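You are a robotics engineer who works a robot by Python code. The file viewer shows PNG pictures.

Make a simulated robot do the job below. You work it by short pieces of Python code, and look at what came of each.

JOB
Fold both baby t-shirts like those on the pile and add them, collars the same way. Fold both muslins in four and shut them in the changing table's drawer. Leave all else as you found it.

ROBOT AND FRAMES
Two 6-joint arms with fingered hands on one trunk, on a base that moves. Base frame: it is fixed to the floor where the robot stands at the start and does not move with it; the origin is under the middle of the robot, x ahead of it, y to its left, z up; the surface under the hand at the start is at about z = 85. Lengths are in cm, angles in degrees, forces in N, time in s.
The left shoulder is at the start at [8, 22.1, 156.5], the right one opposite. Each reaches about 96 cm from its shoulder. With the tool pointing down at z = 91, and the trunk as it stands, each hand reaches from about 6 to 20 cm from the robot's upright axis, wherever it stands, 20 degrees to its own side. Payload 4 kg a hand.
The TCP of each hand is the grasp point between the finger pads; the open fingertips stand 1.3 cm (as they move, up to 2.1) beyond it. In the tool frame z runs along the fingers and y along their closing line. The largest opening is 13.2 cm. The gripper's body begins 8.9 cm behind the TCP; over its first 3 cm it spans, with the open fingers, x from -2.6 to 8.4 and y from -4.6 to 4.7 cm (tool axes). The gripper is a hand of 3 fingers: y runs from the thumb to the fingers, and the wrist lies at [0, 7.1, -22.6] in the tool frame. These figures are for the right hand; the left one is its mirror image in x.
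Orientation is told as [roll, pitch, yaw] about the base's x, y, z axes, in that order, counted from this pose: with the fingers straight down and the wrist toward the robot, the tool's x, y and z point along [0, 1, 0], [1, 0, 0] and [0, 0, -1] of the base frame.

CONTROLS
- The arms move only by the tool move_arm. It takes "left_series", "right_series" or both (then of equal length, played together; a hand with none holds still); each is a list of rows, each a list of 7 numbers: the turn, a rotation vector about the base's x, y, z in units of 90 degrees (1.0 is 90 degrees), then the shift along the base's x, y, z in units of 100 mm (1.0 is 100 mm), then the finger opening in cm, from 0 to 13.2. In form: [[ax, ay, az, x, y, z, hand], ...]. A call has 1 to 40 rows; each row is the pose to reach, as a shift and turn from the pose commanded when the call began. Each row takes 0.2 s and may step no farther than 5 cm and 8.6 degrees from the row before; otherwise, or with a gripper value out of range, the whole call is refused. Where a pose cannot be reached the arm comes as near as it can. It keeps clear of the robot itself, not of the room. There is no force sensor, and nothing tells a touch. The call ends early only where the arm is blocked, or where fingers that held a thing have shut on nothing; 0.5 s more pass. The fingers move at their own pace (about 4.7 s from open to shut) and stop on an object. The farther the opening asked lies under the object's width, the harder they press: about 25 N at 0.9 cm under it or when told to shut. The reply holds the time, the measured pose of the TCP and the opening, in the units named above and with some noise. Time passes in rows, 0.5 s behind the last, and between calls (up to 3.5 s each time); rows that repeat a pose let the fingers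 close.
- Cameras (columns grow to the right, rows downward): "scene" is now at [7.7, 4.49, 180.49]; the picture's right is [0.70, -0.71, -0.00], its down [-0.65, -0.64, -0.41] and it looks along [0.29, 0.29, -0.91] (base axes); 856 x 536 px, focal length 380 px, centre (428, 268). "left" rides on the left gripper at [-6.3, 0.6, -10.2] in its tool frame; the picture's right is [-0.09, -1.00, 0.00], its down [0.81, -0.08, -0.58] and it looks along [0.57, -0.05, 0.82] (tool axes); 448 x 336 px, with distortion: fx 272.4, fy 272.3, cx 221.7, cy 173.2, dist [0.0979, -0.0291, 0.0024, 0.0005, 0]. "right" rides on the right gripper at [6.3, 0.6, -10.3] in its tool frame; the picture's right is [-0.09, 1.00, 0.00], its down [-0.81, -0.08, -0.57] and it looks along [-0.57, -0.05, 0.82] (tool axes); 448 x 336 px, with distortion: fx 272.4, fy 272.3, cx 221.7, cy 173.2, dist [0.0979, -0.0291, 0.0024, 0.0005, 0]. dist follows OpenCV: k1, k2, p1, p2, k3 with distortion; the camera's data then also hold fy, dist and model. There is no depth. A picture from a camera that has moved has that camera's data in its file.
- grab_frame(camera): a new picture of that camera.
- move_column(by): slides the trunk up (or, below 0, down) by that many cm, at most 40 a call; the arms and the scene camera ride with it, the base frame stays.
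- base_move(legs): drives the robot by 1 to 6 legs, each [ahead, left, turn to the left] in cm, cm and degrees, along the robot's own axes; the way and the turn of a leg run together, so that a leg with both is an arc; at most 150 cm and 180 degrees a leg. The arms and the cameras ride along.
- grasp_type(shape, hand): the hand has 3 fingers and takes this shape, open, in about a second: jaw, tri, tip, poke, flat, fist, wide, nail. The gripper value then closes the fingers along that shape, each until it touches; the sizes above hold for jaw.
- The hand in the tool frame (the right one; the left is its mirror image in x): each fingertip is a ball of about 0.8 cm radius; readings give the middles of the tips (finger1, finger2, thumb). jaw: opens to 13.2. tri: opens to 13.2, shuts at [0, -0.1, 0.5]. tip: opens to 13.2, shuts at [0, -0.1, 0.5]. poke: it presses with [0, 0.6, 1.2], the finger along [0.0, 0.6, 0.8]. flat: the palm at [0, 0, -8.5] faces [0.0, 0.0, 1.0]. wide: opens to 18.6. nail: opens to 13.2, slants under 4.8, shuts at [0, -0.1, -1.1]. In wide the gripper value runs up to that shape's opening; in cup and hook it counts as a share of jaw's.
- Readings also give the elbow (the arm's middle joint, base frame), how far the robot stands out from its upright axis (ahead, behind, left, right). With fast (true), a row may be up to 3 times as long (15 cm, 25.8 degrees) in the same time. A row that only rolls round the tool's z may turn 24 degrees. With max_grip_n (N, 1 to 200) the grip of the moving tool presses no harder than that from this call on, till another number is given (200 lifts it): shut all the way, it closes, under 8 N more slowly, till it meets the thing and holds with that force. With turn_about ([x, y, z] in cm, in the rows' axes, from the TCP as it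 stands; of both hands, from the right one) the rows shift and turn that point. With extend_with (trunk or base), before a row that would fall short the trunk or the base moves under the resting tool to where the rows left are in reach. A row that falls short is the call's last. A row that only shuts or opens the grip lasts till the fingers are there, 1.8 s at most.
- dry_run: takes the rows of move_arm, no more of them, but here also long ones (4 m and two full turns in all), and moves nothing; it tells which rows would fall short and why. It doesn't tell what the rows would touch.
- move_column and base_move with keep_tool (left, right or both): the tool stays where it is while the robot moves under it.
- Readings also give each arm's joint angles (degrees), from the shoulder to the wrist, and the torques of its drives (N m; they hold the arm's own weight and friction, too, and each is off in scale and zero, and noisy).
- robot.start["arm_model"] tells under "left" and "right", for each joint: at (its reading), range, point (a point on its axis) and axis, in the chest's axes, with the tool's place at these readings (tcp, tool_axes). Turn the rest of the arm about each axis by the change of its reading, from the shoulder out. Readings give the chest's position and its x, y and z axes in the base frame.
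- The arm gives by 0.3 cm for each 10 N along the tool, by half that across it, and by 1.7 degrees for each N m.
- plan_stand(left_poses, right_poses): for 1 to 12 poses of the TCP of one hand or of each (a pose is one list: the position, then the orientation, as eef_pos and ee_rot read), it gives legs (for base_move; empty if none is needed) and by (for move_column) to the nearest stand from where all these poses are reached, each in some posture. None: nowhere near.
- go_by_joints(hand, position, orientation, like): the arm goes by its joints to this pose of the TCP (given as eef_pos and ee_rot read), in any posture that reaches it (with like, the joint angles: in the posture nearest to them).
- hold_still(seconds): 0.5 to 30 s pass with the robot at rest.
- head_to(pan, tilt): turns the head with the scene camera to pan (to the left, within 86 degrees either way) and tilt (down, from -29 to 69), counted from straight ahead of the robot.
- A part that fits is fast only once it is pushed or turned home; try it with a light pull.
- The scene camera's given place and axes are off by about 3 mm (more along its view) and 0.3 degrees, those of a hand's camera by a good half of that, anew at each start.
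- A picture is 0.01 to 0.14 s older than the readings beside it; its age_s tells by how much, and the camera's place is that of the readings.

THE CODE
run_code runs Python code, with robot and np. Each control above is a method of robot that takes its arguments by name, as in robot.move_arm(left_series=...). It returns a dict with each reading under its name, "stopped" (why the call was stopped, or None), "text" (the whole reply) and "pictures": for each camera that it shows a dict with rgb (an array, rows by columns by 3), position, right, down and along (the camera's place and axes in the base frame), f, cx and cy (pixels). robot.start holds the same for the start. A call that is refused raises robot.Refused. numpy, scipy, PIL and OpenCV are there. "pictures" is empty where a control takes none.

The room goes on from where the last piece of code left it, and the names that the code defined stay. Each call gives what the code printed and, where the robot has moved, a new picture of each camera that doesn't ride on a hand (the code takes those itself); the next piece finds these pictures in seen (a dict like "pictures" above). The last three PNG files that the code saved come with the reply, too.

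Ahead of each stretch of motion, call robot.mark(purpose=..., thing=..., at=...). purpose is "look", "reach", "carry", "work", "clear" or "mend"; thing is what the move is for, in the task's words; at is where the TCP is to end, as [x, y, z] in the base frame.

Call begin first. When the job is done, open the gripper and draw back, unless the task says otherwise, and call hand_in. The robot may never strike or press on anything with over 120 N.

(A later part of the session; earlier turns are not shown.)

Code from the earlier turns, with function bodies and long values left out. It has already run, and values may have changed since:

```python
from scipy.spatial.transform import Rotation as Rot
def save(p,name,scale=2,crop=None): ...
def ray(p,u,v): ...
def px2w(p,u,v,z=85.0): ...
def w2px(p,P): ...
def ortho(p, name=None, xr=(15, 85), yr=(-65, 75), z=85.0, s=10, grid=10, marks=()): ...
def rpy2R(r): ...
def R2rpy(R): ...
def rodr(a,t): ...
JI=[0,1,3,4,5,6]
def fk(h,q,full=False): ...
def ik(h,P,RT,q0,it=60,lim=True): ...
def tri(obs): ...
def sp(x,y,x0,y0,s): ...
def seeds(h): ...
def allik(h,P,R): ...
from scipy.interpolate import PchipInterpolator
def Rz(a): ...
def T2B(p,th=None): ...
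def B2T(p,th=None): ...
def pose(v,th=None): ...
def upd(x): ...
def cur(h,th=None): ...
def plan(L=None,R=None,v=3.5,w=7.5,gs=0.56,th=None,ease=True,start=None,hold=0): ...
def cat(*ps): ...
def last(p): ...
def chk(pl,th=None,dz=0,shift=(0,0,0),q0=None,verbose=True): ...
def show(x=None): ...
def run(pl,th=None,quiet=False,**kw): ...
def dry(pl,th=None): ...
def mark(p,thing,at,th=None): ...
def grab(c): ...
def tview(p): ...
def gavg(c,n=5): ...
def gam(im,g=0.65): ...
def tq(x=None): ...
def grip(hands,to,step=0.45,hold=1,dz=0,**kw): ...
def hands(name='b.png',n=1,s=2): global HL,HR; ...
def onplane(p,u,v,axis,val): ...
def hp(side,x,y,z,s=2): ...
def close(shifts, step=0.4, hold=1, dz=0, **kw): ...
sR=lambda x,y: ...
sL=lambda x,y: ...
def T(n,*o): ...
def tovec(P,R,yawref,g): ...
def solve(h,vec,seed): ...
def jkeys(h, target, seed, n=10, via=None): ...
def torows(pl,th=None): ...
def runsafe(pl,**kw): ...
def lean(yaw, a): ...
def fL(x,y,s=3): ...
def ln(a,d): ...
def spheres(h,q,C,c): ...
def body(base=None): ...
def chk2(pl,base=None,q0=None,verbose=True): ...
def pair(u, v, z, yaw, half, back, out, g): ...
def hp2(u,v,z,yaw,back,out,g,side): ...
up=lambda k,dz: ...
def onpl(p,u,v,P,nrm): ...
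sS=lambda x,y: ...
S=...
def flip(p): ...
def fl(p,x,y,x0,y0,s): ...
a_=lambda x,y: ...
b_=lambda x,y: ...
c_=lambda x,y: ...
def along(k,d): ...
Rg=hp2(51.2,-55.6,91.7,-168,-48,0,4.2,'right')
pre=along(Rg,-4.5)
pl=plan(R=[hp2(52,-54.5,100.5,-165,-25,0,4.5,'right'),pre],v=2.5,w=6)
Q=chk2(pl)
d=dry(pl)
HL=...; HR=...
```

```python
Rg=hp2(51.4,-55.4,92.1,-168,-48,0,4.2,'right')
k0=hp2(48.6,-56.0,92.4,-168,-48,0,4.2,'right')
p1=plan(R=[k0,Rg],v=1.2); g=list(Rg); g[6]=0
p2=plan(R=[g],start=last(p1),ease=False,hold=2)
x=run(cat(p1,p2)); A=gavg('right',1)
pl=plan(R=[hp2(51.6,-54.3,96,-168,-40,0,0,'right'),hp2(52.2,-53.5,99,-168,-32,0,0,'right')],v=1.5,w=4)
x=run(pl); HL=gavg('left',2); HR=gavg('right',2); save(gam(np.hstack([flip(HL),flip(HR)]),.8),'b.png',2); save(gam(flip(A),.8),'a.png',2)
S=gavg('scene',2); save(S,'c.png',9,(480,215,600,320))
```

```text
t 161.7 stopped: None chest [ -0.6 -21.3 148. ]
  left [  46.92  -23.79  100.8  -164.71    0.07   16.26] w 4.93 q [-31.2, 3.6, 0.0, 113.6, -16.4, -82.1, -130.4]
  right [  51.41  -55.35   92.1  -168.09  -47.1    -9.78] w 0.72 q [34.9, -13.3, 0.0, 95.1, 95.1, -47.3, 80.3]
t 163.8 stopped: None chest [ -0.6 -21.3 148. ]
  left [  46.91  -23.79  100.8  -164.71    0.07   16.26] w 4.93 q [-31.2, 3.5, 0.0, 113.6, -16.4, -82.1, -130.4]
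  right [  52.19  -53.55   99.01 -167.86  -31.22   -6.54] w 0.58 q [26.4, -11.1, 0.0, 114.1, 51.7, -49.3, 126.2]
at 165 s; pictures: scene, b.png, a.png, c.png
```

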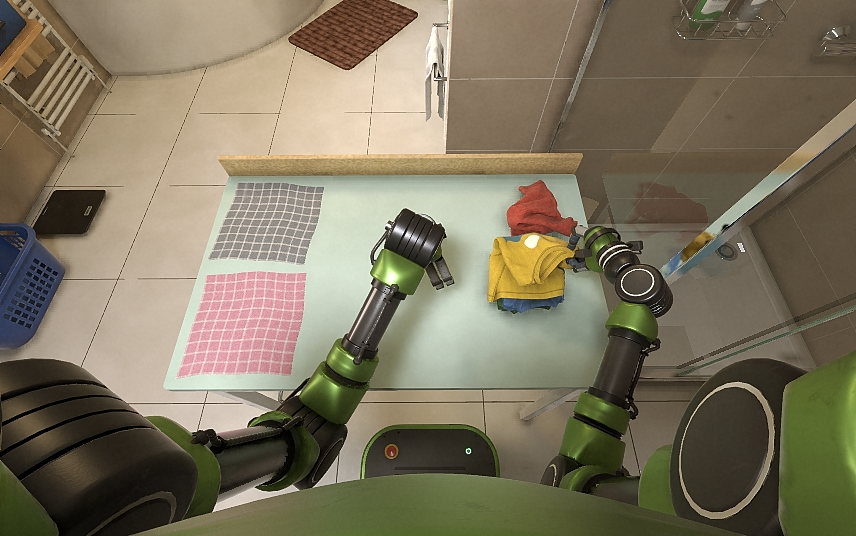

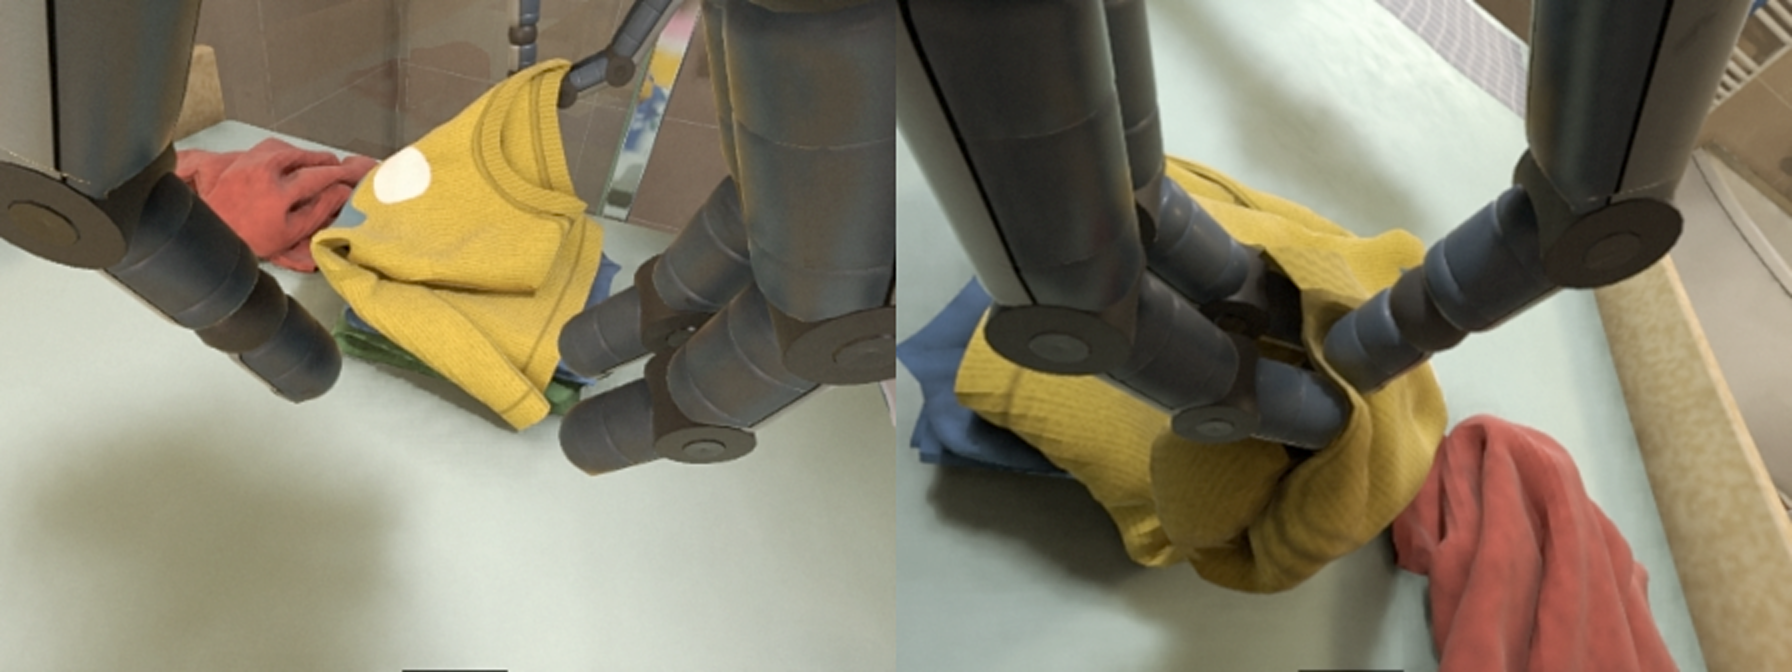

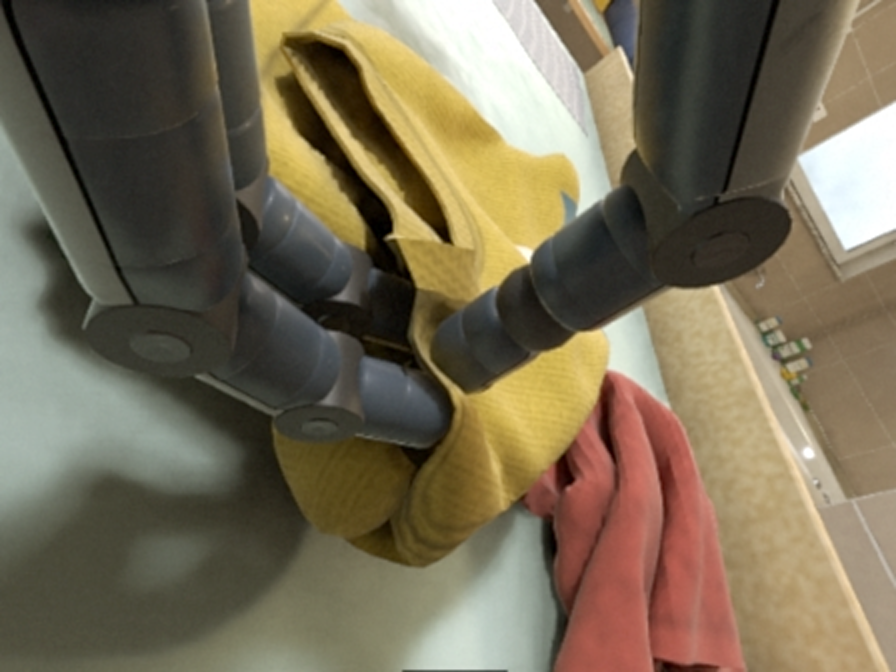

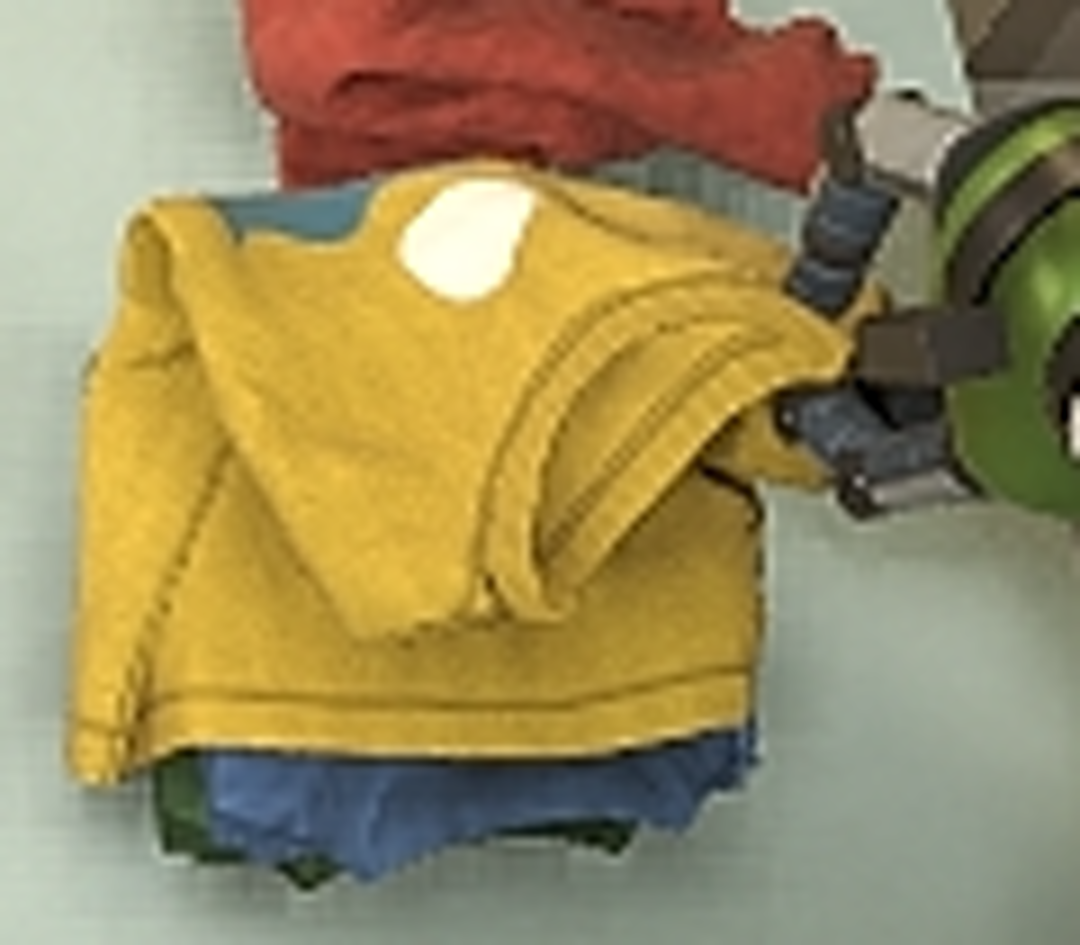

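```python
pl=plan(R=[hp2(52.8,-53.5,102,-168,-26,3,0,'right'),hp2(53,-53.5,104.5,-168,-20,6,0,'right')],
        L=[hp2(44,-30,101,-168,-15,15,4.6,'left'),hp2(42,-36,100,-170,-32,14,4.4,'left')],v=2,w=5)
chk2(pl); d=dry(pl)
if 'would fall short' not in d['text']:
    x=run(pl); HL=gavg('left',2); HR=gavg('right',2); save(gam(np.hstack([flip(HL),flip(HR)]),.8),'b.png',2)
    S=gavg('scene',2); save(S,'c.png',9,(480,215,600,320))
```

```text
left 9 rows; bad [] err 0.0 min [ -64.   -1.  102.  -67.  -80. -129.] max [-33.   3. 115. -19. -72. -96.] step 7.0
right 9 rows; bad [] err 0.0 min [ 24. -10. 114.  37. -70. 129.] max [ 26.   0. 118.  50. -50. 148.] step 4.0
  gap (np.float64(2.4), 8, 'wrist', 'elbow') rightmost (np.float64(-65.9), 8, 'wrist') lowest (np.float64(105.0), 8, 'cam')
every row is in reach
left fingertips at the last pose, as now bent (base frame): [[49.4, -19.4, 97.6], [50.5, -21.5, 98.2], [54.6, -17.2, 101.5]]
right fingertips at the last pose, as now bent (base frame): [[68.6, -32.7, 103.7], [67.5, -30.6, 104.2], [68.8, -31.2, 104.6]]
t 171.4 stopped: None chest [ -0.6 -21.4 148. ]
  left [  41.96  -36.03  100.04 -170.01  -33.88    8.13] w 4.5 q [-65.1, 1.2, 0.0, 102.3, -67.3, -73.2, -96.5]
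  right [  53.04  -53.56  104.52 -168.16  -18.24  -10.2 ] w 0.5 q [24.9, -0.1, 0.0, 118.3, 37.8, -70.2, 148.4]
at 173 s; pictures: scene, b.png, c.png
```

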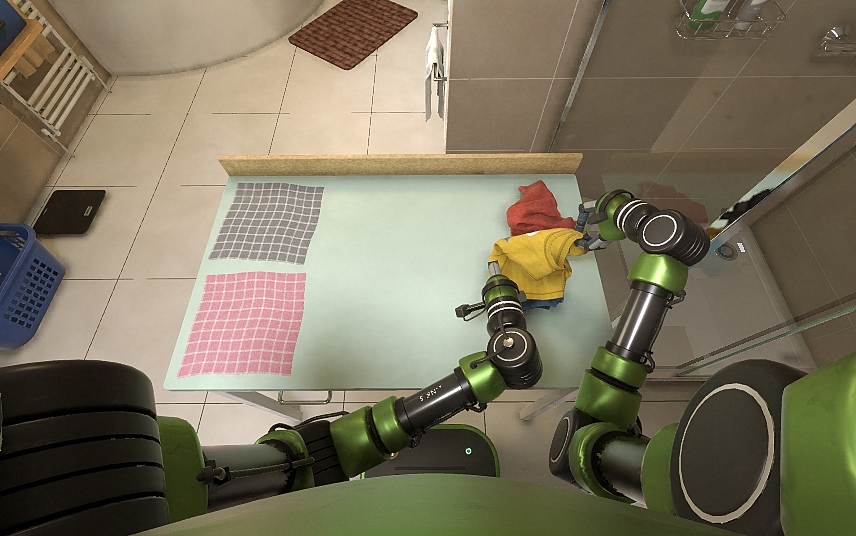

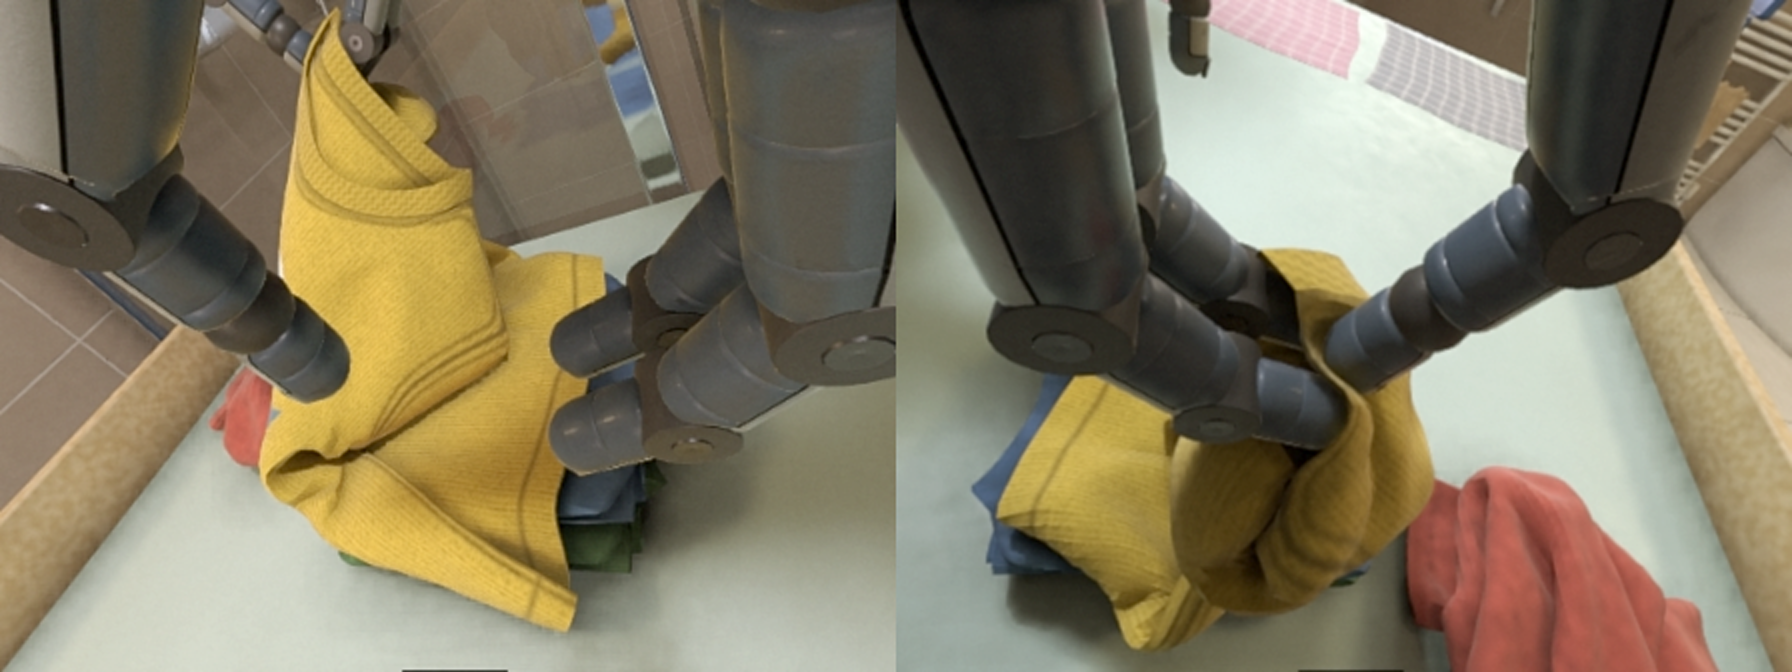

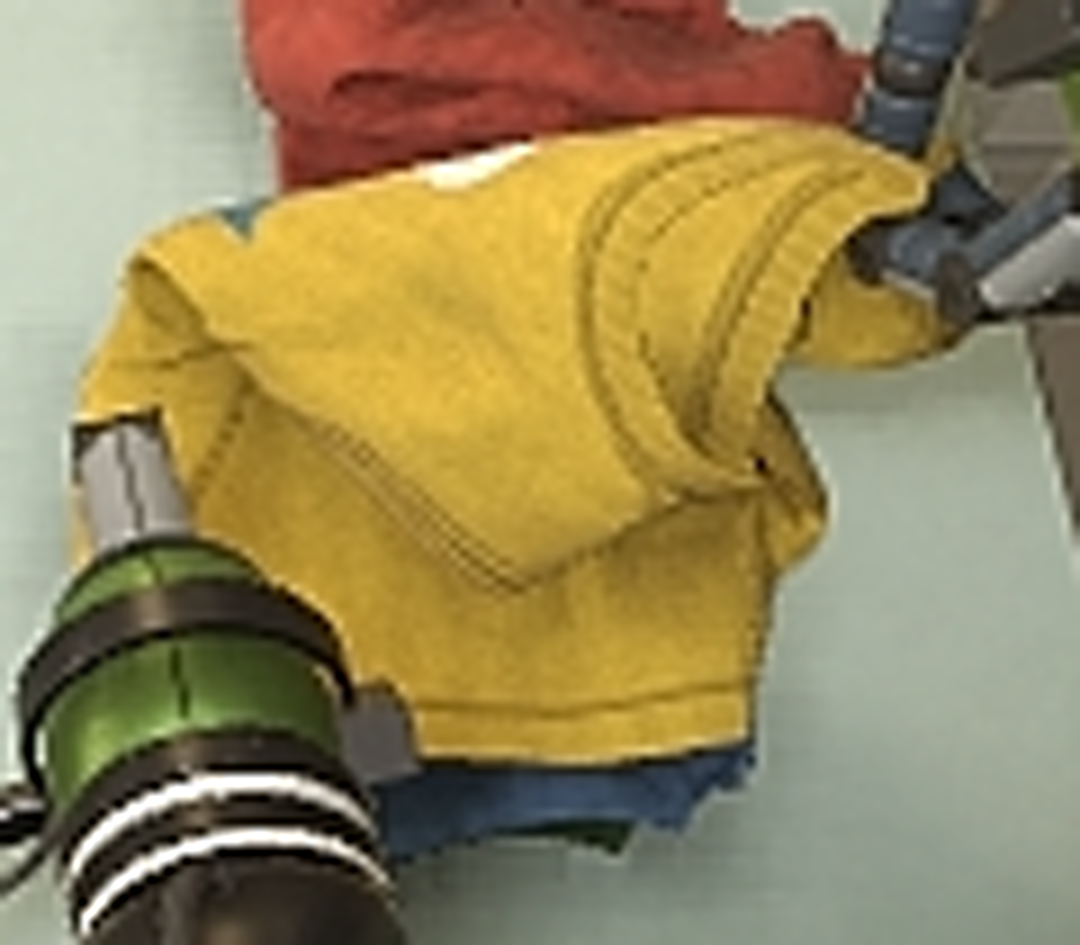

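```python
a_=lambda x,y:fl(HL,x,y,0,0,2); c_=lambda x,y:(S,*sp(x,y,480,215,9))
T('seam at collar',a_(472,207),c_(675,503))
T('seam at arm',a_(505,355),c_(515,592))
T('collar tip',a_(470,170),c_(760,478))
T('neck',a_(345,215),c_(590,380))
T('armhole',a_(385,410),c_(370,470))
```

```text
seam at collar [ 48.1 -50.2  96.6] [array([ 1. , -0.2]), array([0.2, 0.4])]
seam at arm [ 50.  -48.5  88.2] [array([-0.7,  0.1]), array([-0.1, -0.3])]
collar tip [ 48.3 -52.   97.7] [array([ 1. , -0.2]), array([0.2, 0.5])]
neck [ 50.8 -46.9  99.9] [array([-9.7,  4.2]), array([-2.9, -3.2])]
armhole [ 53.  -43.4  91.2] [array([-9.8,  6.2]), array([-3.6, -3.1])]
at 173 s; pictures: none, as the robot has not moved
```

```python
R=[hp2(54,-51,113,-165,-15,4,0,'right'),hp2(55,-41,121,-152,-15,3,0,'right'),hp2(57,-26,124,-140,-15,0,0,'right')]
L=[hp2(41,-25,104,-168,-20,22,4.6,'left'),hp2(41,-13,108,-165,-10,32,5,'left'),hp2(42,-6,111,-158,-5,38,5.5,'left')]
pl=plan(R=R,L=L,v=2.2,w=5); chk2(pl); d=dry(pl)
if 'would fall short' not in d['text']:
    x=run(pl); HL=gavg('left',2); HR=gavg('right',1); save(gam(np.hstack([flip(HL),flip(HR)]),.8),'b.png',2)
    S=gavg('scene',2); save(S,'c.png',5,(340,130,560,340))
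```

```text
left 21 rows; bad [] err 0.0 min [ -63.  -22.  105.  -65.  -72. -149.] max [  8.  -0. 144.  16. -62. -98.] step 7.0
right 21 rows; bad [] err 0.0 min [-14.   1. 119.  22. -99. 150.] max [ 24.  28. 128.  36. -72. 167.] step 3.0
  gap (np.float64(2.9), 0, 'wrist', 'elbow') rightmost (np.float64(-65.9), 0, 'wrist') lowest (np.float64(105.5), 0, 'cam')
every row is in reach
left fingertips at the last pose, as now bent (base frame): [[38.9, 7.7, 109.6], [40.1, 6.2, 111.1], [43.9, 11.3, 110.9]]
right fingertips at the last pose, as now bent (base frame): [[63.2, -5.4, 123.4], [61.2, -4.0, 123.5], [62.7, -3.9, 124.1]]
t 181.9 stopped: None chest [ -0.5 -21.2 148. ]
  left [  42.07   -5.9   111.   -158.18  -18.65   33.26] w 5.44 q [7.4, -18.9, 0.0, 144.7, 15.8, -71.2, -148.1]
  right [  57.02  -25.94  123.99 -139.87  -11.27   -9.75] w 0.5 q [-13.2, 27.3, 0.0, 122.4, 22.3, -97.4, 166.6]
at 183 s; pictures: scene, b.png, c.png
```

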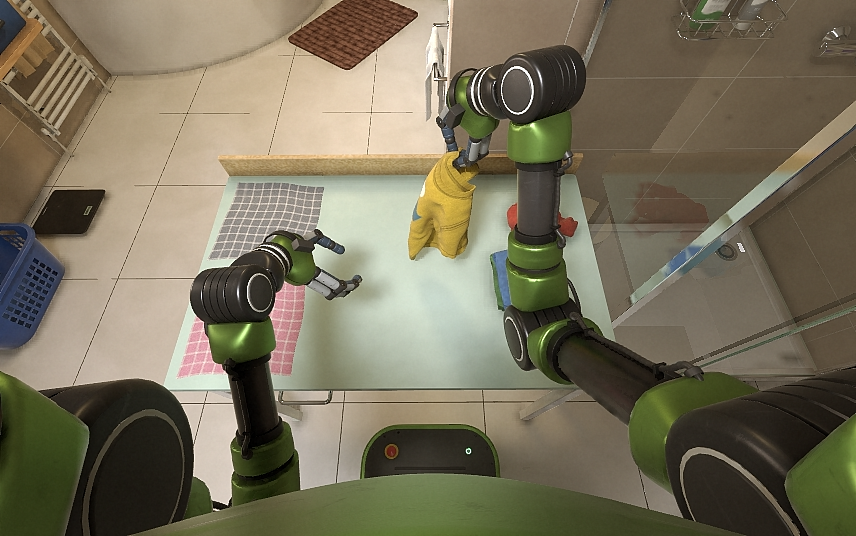

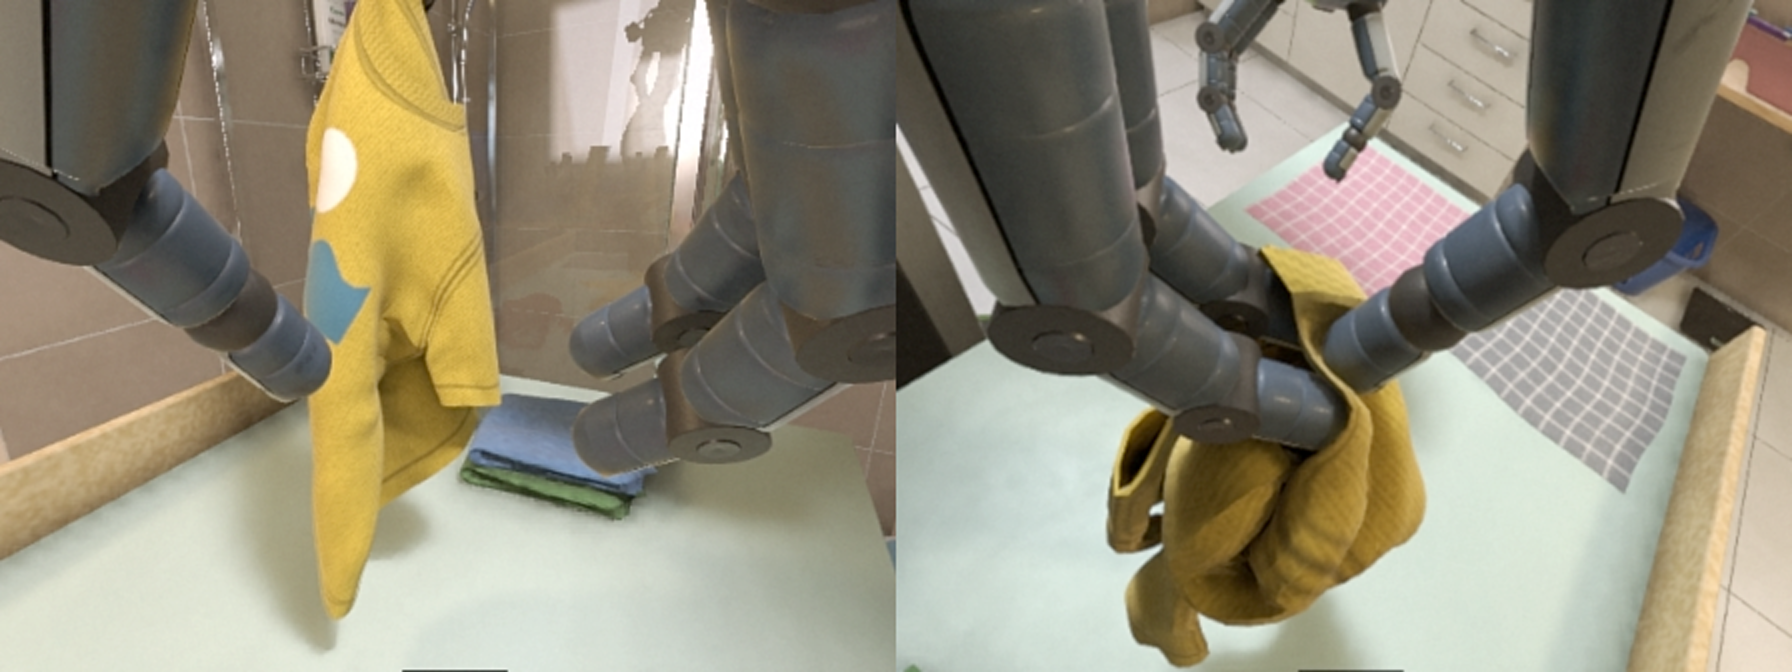

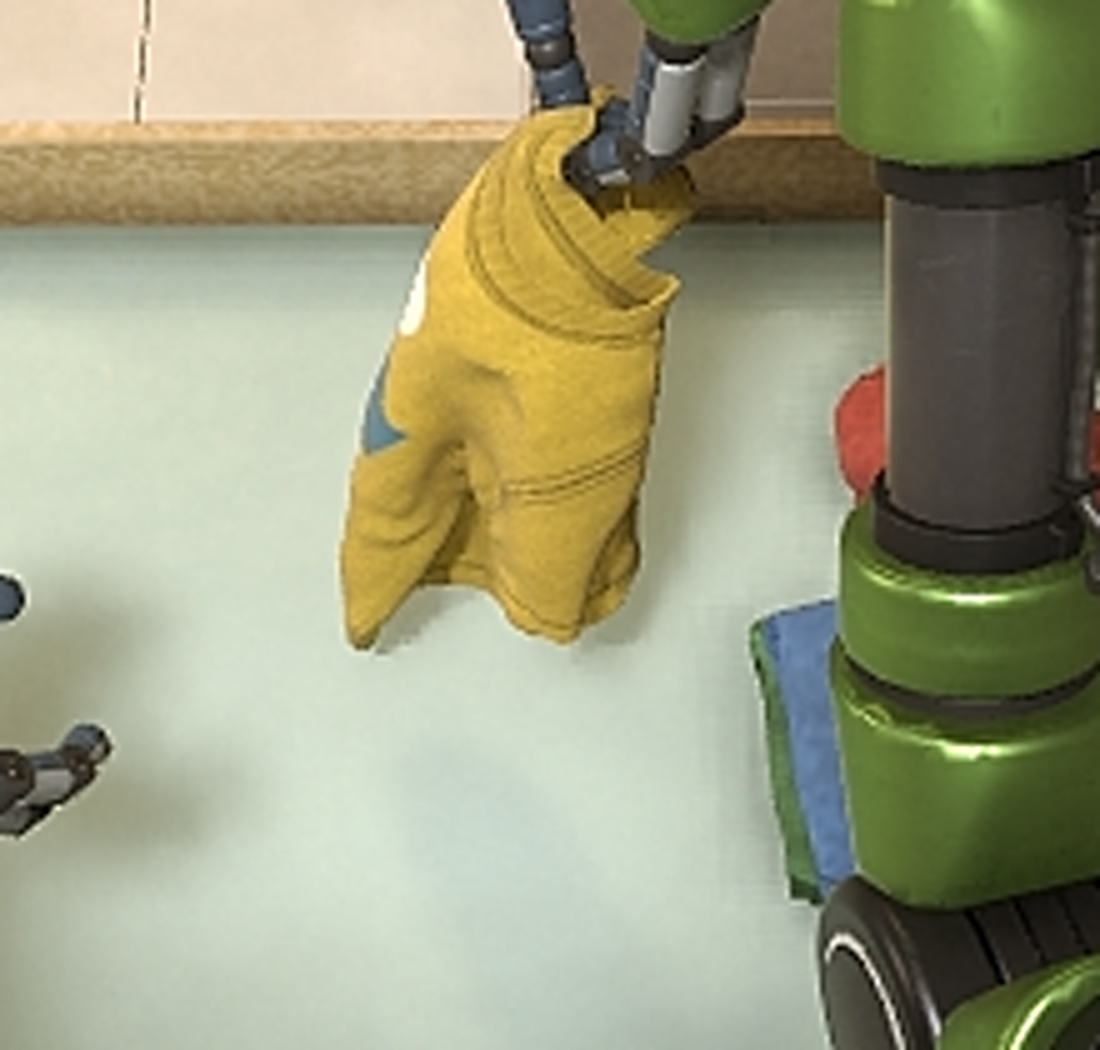

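```python
a_=lambda x,y:fl(HL,x,y,0,0,2); c_=lambda x,y:(S,*sp(x,y,340,130,5))
T('collar tip',a_(463,103),c_(678,285))
T('seam at collar',a_(466,130),c_(660,340))
T('seam at arm',a_(480,238),c_(646,448))
T('armpit',a_(425,345),c_(497,497))
T('cuff tip',a_(498,403),c_(570,638))
T('cuff low',a_(442,405),c_(515,620))
T('neck',a_(352,50),c_(478,270))
T('hem L',a_(338,615),c_(358,648))
T('wave',a_(370,290),c_(407,436))
```

```text
collar tip [ 53.8 -30.2 118.7] [array([1.2, 0.8]), array([0.4, 0.9])]
seam at collar [ 53.  -29.5 116.9] [array([-0.6, -0.4]), array([-0.2, -0.5])]
seam at arm [ 52.5 -29.7 110.2] [array([1.6, 1. ]), array([0.4, 1.3])]
armpit [ 54.  -24.1 104.2] [array([3.1, 1.9]), array([0.6, 2.1])]
cuff tip [ 50.  -27.2  99.5] [array([1.2, 0.8]), array([0.1, 0.9])]
cuff low [ 52.  -24.7  99.5] [array([-5., -3.]), array([-0.7, -3.3])]
neck [ 54.9 -22.2 119.9] [array([-10.2,  -7. ]), array([-3.7, -5.4])]
hem L [ 56.4 -17.3  87.9] [array([-0.7, -0.5]), array([-0.1, -0.4])]
wave [ 54.7 -20.2 108.4] [array([0.5, 0.3]), array([0.1, 0.3])]
at 183 s; pictures: none, as the robot has not moved
```

```python
K=jkeys('right',[58,-27,124,165,-12,0,0],[-15,27,0,122,-15,-90,-155],n=12,via=[0,0,0,0,0,5,0])
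print(K.round(0))
K2=K.copy(); t=np.linspace(0,1,13)[1:]
K2[:,0]=57+1*t+6*np.sin(np.pi*t); K2[:,1]=-26-1*t-1*np.sin(np.pi*t); K2[:,2]=124+2*np.sin(np.pi*t)
pl=plan(R=K2,w=8.3); Q=chk2(pl); print(Q['right'][::4,JI].round())
```

```text
target q [ -25.   31.    0.  117.  -29. -101. -157.] err 0.00
[[  61.  -29.  125. -124.  -25.    4.    0.]
 [  64.  -31.  128. -106.  -42.   15.    0.]
 [  67.  -32.  131.  -86.  -60.   20.    0.]
 [  69.  -31.  135.  -60.  -77.   17.    0.]
 [  70.  -28.  138.  -27.  -90.    2.    0.]
 [  70.  -24.  139.   11.  -92.  -21.    0.]
 [  69.  -21.  138.   49.  -81.  -42.    0.]
 [  67.  -18.  136.   82.  -62.  -51.    0.]
 [  65.  -18.  132.  109.  -44.  -47.    0.]
 [  62.  -19.  128.  131.  -30.  -35.    0.]
 [  60.  -23.  125.  149.  -19.  -19.    0.]
 [  58.  -27.  124.  165.  -12.   -0.    0.]]
right 49 rows; bad [] err 0.0 min [ -26.    6.  117.  -29. -101. -157.] max [-10.  31. 126.  21. -77. 163.] step 8.0
  gap (np.float64(18.9), 13, 'wrist', 'wrist') rightmost (np.float64(-50.7), 31, 'elbow') lowest (np.float64(105.9), 33, 'elbow')
[[ -14.   28.  122.   21.  -97.  163.]
 [ -21.   25.  124.   11.  -95.  131.]
 [ -25.   19.  125.    3.  -90.   99.]
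 [ -25.   13.  126.   -0.  -84.   70.]
 [ -24.    9.  126.   -2.  -79.   44.]
 [ -20.    7.  126.   -2.  -80.   21.]
 [ -17.    6.  126.   -2.  -77.   -1.]
 [ -13.    7.  126.   -1.  -79.  -23.]
 [ -11.   10.  126.   -2.  -82.  -46.]
 [ -10.   15.  126.   -6.  -88.  -73.]
 [ -12.   21.  125.  -11.  -94. -103.]
 [ -19.   28.  121.  -21.  -99. -134.]
 [ -25.   31.  117.  -29. -101. -157.]]
at 183 s; pictures: none, as the robot has not moved
```

```python
x=runsafe(pl); HL=gavg('left',2); HR=gavg('right',1); save(gam(np.hstack([flip(HL),flip(HR)]),.8),'b.png',2)
S=gavg('scene',2); save(S,'c.png',5,(340,130,560,340))
```

```text
refused row 2 steps farther than a row can; nothing moved
Traceback (most recent call last):
  File "code77", line 2, in <module>
    x=runsafe(pl); HL=gavg('left',2); HR=gavg('right',1); save(gam(np.hstack([flip(HL),flip(HR)]),.8),'b.png',2)
  File "code44", line 6, in runsafe
    x=run({h:K[:n] for h,K in pl.items()},quiet=True,**kw)
  File "code6", line 79, in run
    x=upd(robot.move_arm(**torows(sub,th),**kw))
          ~~~~~~~~~~~~~~^^^^^^^^^^^^^^^^^^^^^^^
Refused: row 2 steps farther than a row can; nothing moved
at 183 s; pictures: scene
```

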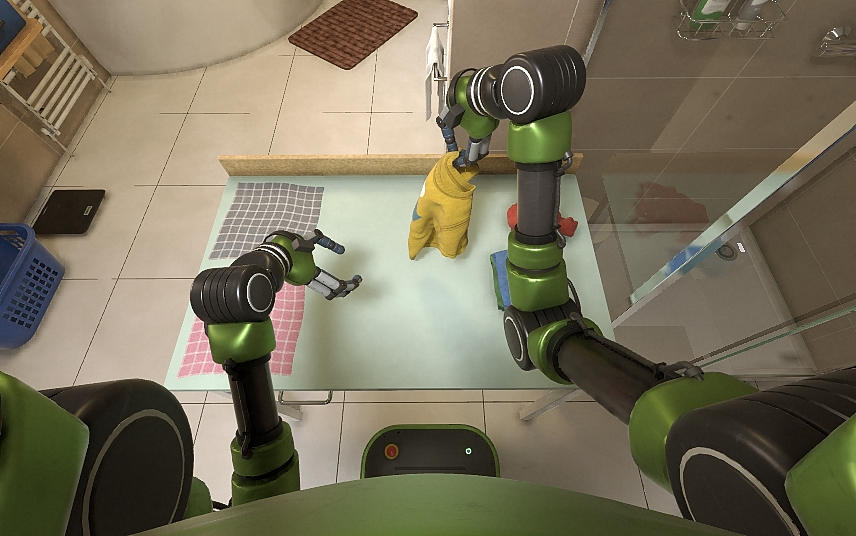

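```python
def rotof(k): return Rot.from_rotvec(np.radians(np.c_[-k[:,5],k[:,4],np.zeros(len(k))]))*Rot.from_euler('z',k[:,3:4],degrees=True)
def plan(L=None,R=None,v=3.5,w=7.5,gs=0.56,th=None,ease=True,start=None,hold=0):
    ks={h:np.array([cur(h,th) if start is None else start[h]]+[list(k) for k in K],float) for h,K in(('left',L),('right',R)) if K is not None}
    n=len(next(iter(ks.values()))); seg=np.zeros(n-1)
    for k in ks.values():
        assert len(k)==n
        d=np.diff(k,axis=0); seg=np.maximum.reduce([seg,np.linalg.norm(d[:,:3],axis=1)/v,np.linalg.norm(d[:,3:6],axis=1)/w,np.abs(d[:,6])/gs])
    t=np.r_[0,np.cumsum(np.maximum(seg,.05))]; s=np.linspace(0,t[-1],600)
    m=np.zeros(599)
    for h,k in ks.items():
        D=PchipInterpolator(t,k)(s); d=np.diff(D,axis=0); r_=rotof(D); a=np.degrees((r_[1:]*r_[:-1].inv()).magnitude())
        m=np.maximum.reduce([m,np.linalg.norm(d[:,:3],axis=1)/v,a/w,np.abs(d[:,6])/gs])
    M=np.r_[0,np.cumsum(m+1e-9)]; tot=M[-1]; N=max(1,int(np.ceil(tot)))
    while True:
        wt=np.ones(N)
        if ease and N>=3:
            wt[0]=.5; wt[-1]=.35
            if N>=5: wt[-2]=.7
        if wt.sum()>=tot: break
        N+=1
    ss=np.interp(np.cumsum(wt)/wt.sum()*tot,M,s)
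    out={h:PchipInterpolator(t,k)(ss) for h,k in ks.items()}
    if hold: out={h:np.vstack([k]+[k[-1]]*hold) for h,k in out.items()}
    return out
pl=plan(R=K2,w=8.0); chk2(pl)
x=run(pl); HL=gavg('left',2); HR=gavg('right',1); save(gam(np.hstack([flip(HL),flip(HR)]),.8),'b.png',2)
S=gavg('scene',2); save(S,'c.png',5,(340,130,560,340))
```

```text
right 43 rows; bad [] err 0.0 min [ -26.    6.  117.  -29. -101. -157.] max [-10.  31. 126.  21. -77. 163.] step 9.0
  gap (np.float64(18.9), 13, 'wrist', 'wrist') rightmost (np.float64(-50.7), 26, 'elbow') lowest (np.float64(105.9), 27, 'elbow')
t 192.3 stopped: None chest [ -0.5 -21.1 148. ]
  left [  42.08   -5.86  110.99 -158.18  -18.69   33.36] w 5.44 q [7.4, -18.9, 0.0, 144.7, 15.8, -71.2, -148.1]
  right [ 57.97 -27.   124.06 164.73 -11.96  -0.11] w 0.5 q [-25.1, 30.4, 0.0, 118.3, -28.8, -101.8, -157.2]
at 194 s; pictures: scene, b.png, c.png
```

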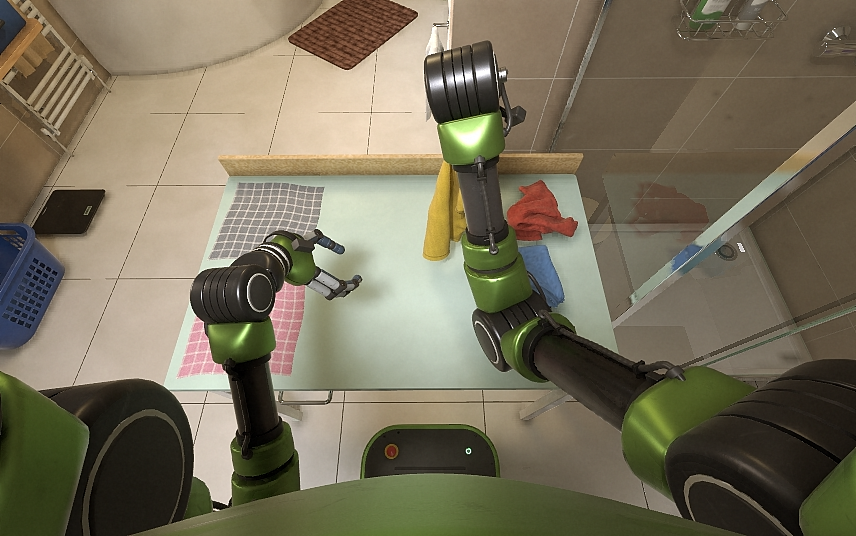

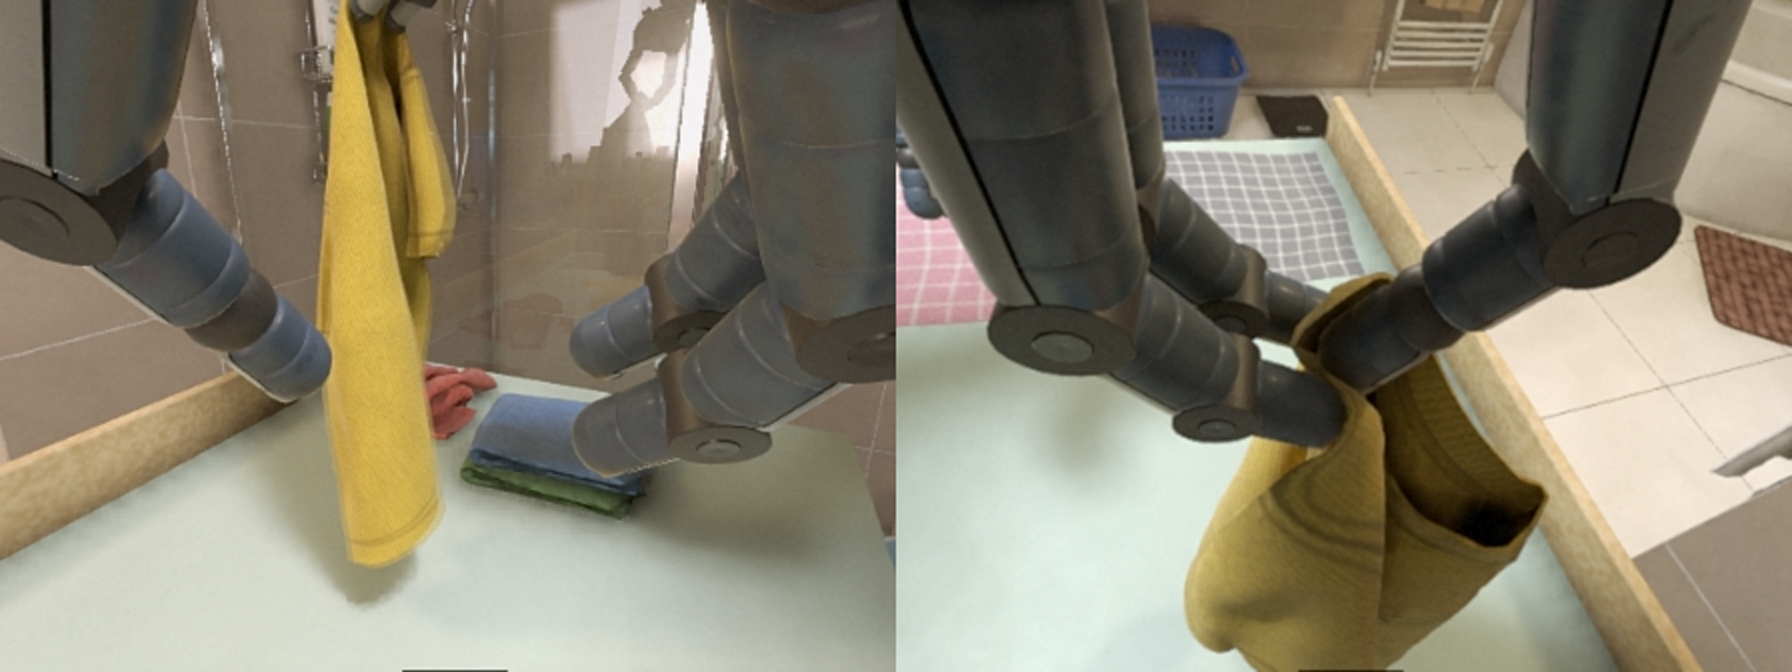

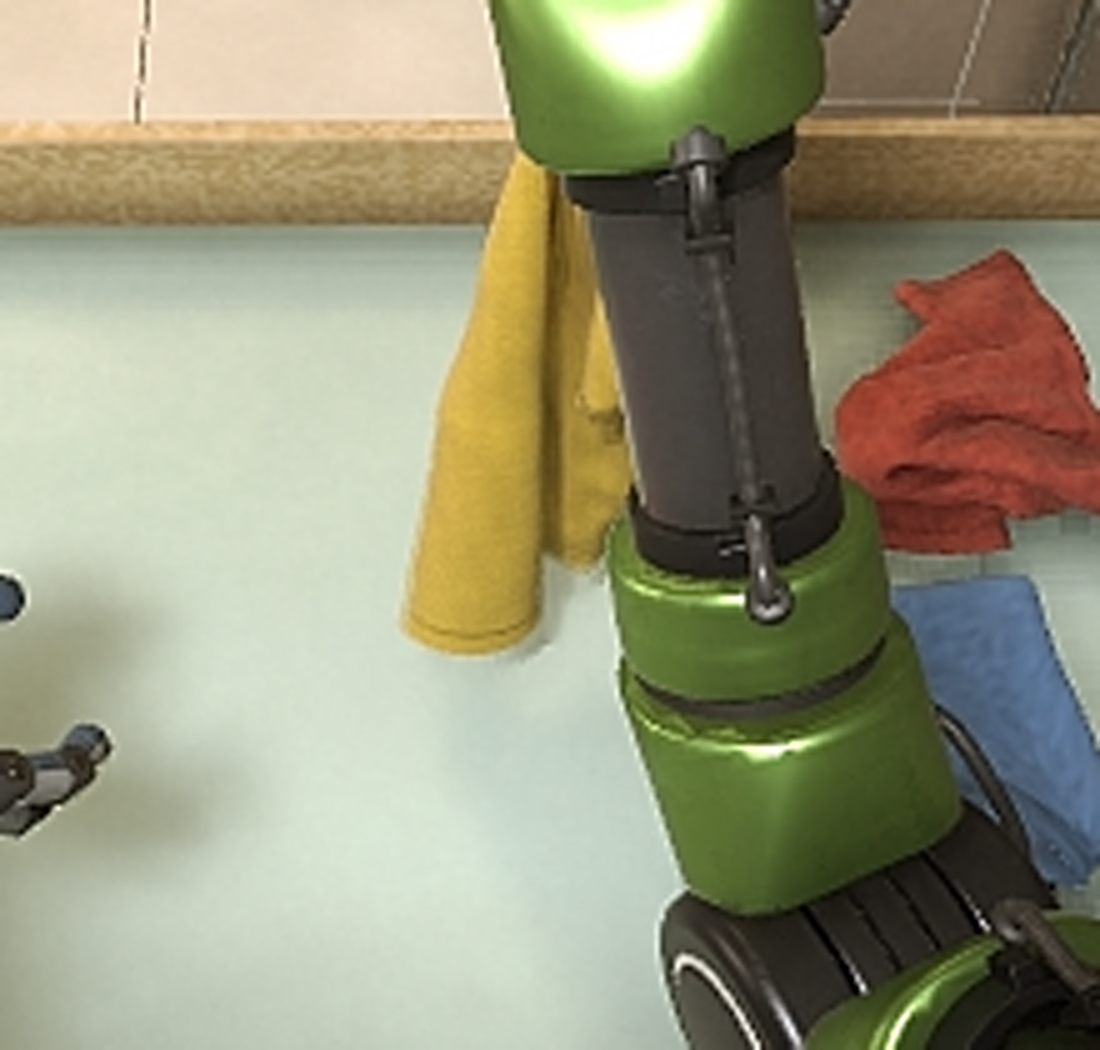

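```python
R=[[66,-33,123.5,172,-6,0,0],[68,-32.5,120,176,-4,0,0],[65,-25,114.5,178,-6,4,0],[59,-18,107,180,-8,4,0],[50,-14.5,98.5,182,-8,0,0],[40,-14,92,184,-10,-6,0]]
L=[[42,-1,110,-156,-17,30,5.4],[42,2,109,-155,-15,28,5.4],[42,6,108,-153,-12,26,5.4],[42,9,107,-151,-8,24,5.4],[42,11,106,-149,-4,22,5.4],[42,12,105,-148,0,20,5.4]]
pl=plan(R=R,L=L,v=2.2,w=5); chk2(pl); d=dry(pl)
if 'would fall short' not in d['text']:
    x=run(pl); HL=gavg('left',2); HR=gavg('right',1); save(gam(np.hstack([flip(HL),flip(HR)]),.8),'b.png',2)
    S=gavg('scene',2); ortho(S,'c.png',xr=(26,82),yr=(-48,16),z=86,s=16,grid=5)
```

```text
left 30 rows; bad [] err 0.0 min [   8.  -18.  127.   12.  -95. -166.] max [  30.   -2.  144.   22.  -71. -149.] step 3.0
right 30 rows; bad [] err 0.0 min [ -51.   -5.   95.  -35. -101. -168.] max [ -13.   39.  116.  -11.  -63. -126.] step 5.0
  gap (np.float64(11.0), 29, 'elbow', 'wrist') rightmost (np.float64(-51.1), 29, 'elbow') lowest (np.float64(99.5), 29, 'palm')
every row is in reach
left fingertips at the last pose, as now bent (base frame): [[32.1, 23.7, 104.8], [33.9, 22.4, 105.5], [37.4, 28.5, 104.0]]
right fingertips at the last pose, as now bent (base frame): [[42.2, -0.3, 91.4], [41.3, 1.9, 91.7], [42.6, 1.1, 92.1]]
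t 203.3 stopped: None chest [ -0.6 -21.1 148. ]
  left [  41.93   11.92  104.98 -147.99   -0.21   20.27] w 5.44 q [28.7, -2.2, 0.0, 128.3, 12.3, -94.6, -165.8]
  right [ 39.94 -13.94  92.01 184.4  -10.08  -6.13] w 0.5 q [-50.8, -5.7, 0.0, 106.3, -35.0, -62.8, -126.4]
at 203 s; pictures: scene, b.png, c.png
```

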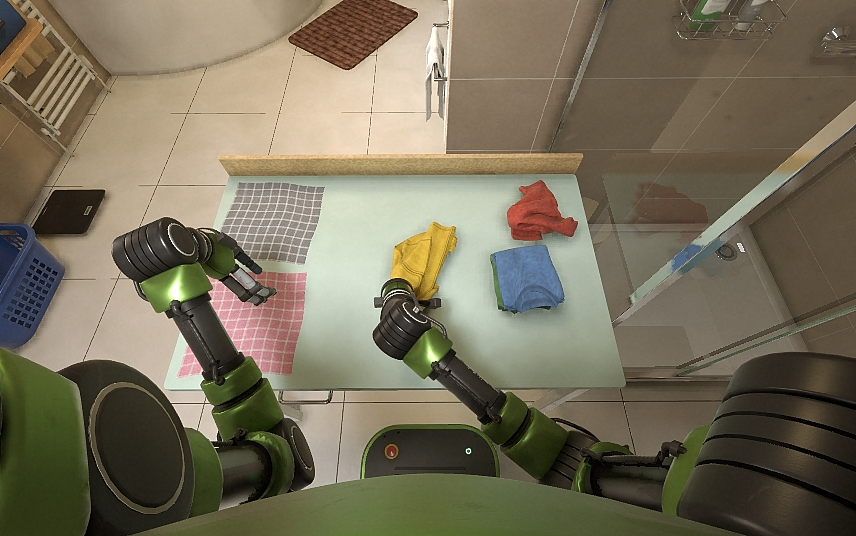

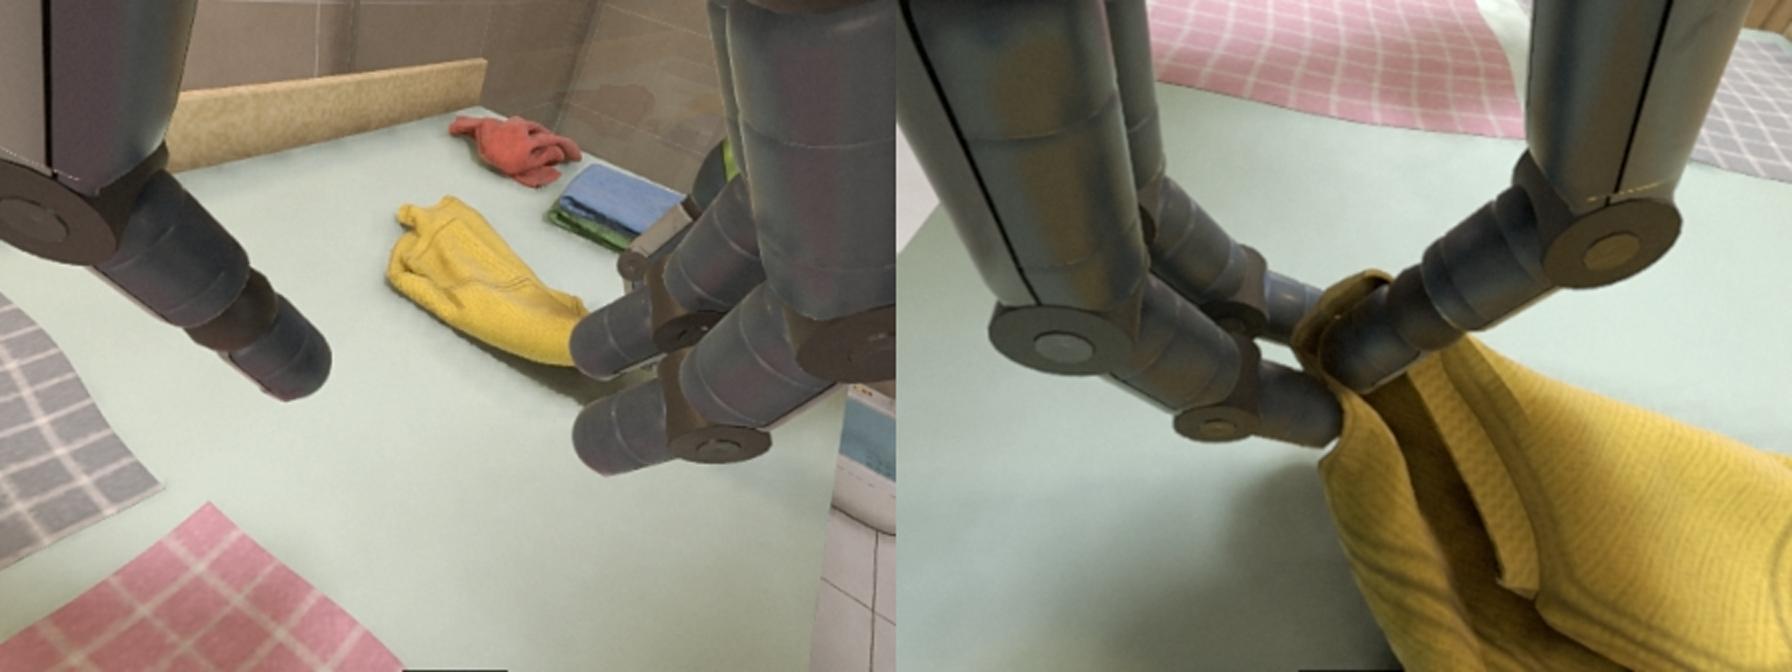

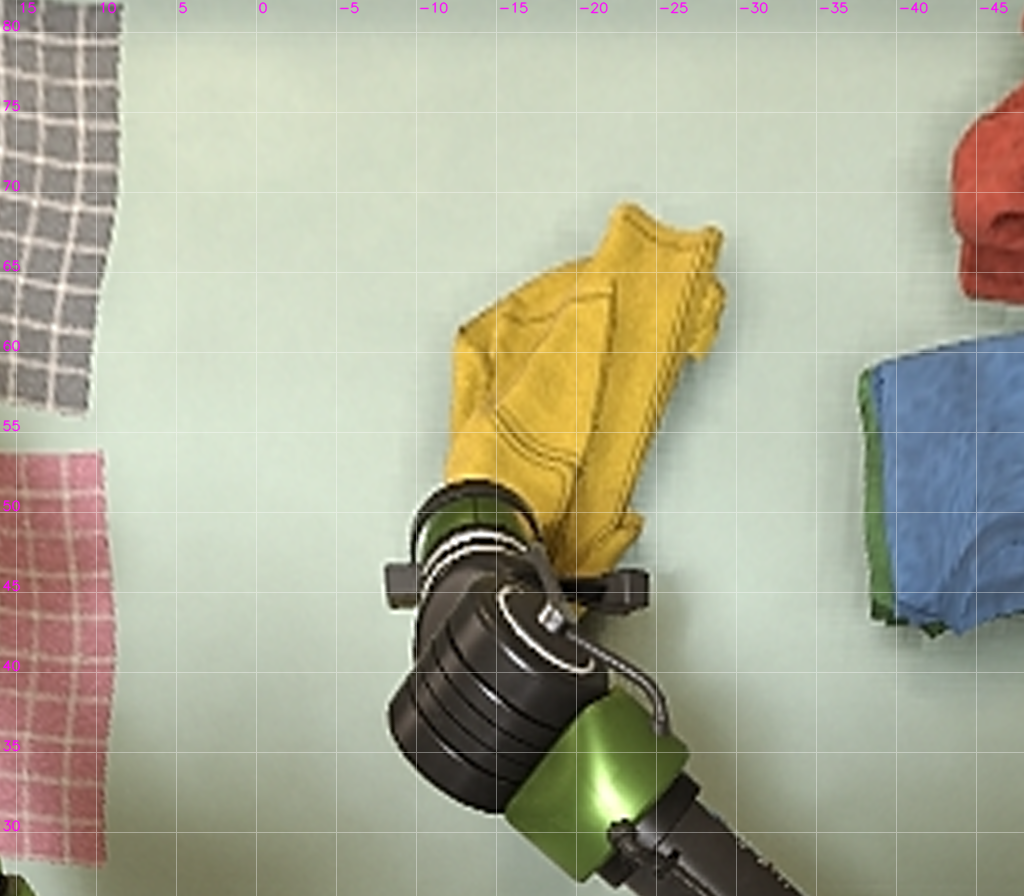

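```python
R=[[39,-13,88.5,184,-10,-4,0]]
p1=plan(R=R,v=1.5); p2=plan(R=[[38.5,-13,89,184,-10,-4,2.4],[36.5,-14.5,93.5,180,-8,-4,3.2],[36,-28,99,160,0,-4,3.2],[42,-44,101,135,0,-8,3.2]],start=last(p1),v=3)
pl=cat(p1,p2); chk2(pl); d=dry(pl)
if 'would fall short' not in d['text']:
    x=run(pl); HL=gavg('left',3); HR=gavg('right',3); save(gam(np.hstack([flip(HL),flip(HR)]),.8),'b.png',2)
    S=gavg('scene',4); ortho(S,'c.png',xr=(32,76),yr=(-36,-4),z=86,s=26,grid=2)
```

```text
right 23 rows; bad [] err 0.0 min [ -55.  -15.   99.  -39.  -92. -137.] max [  -3.   -4.  132.  -21.  -61. -121.] step 6.0
  gap (np.float64(8.6), 9, 'elbow', 'wrist') rightmost (np.float64(-54.9), 16, 'elbow') lowest (np.float64(96.0), 4, 'palm')
every row is in reach
right fingertips at the last pose, as now bent (base frame): [[53.6, -27.1, 100.6], [54.8, -25.0, 100.9], [55.1, -26.5, 101.0]]
t 208.6 stopped: None chest [ -0.6 -21.2 148. ]
  left [  41.93   11.87  105.   -147.99   -0.21   20.27] w 5.44 q [28.7, -2.2, 0.0, 128.4, 12.3, -94.6, -165.8]
  right [ 41.96 -44.07 101.04 134.73   0.26  -7.91] w 3.02 q [-2.6, -8.3, 0.0, 128.3, -21.4, -91.9, -136.7]
at 209 s; pictures: scene, b.png, c.png
```

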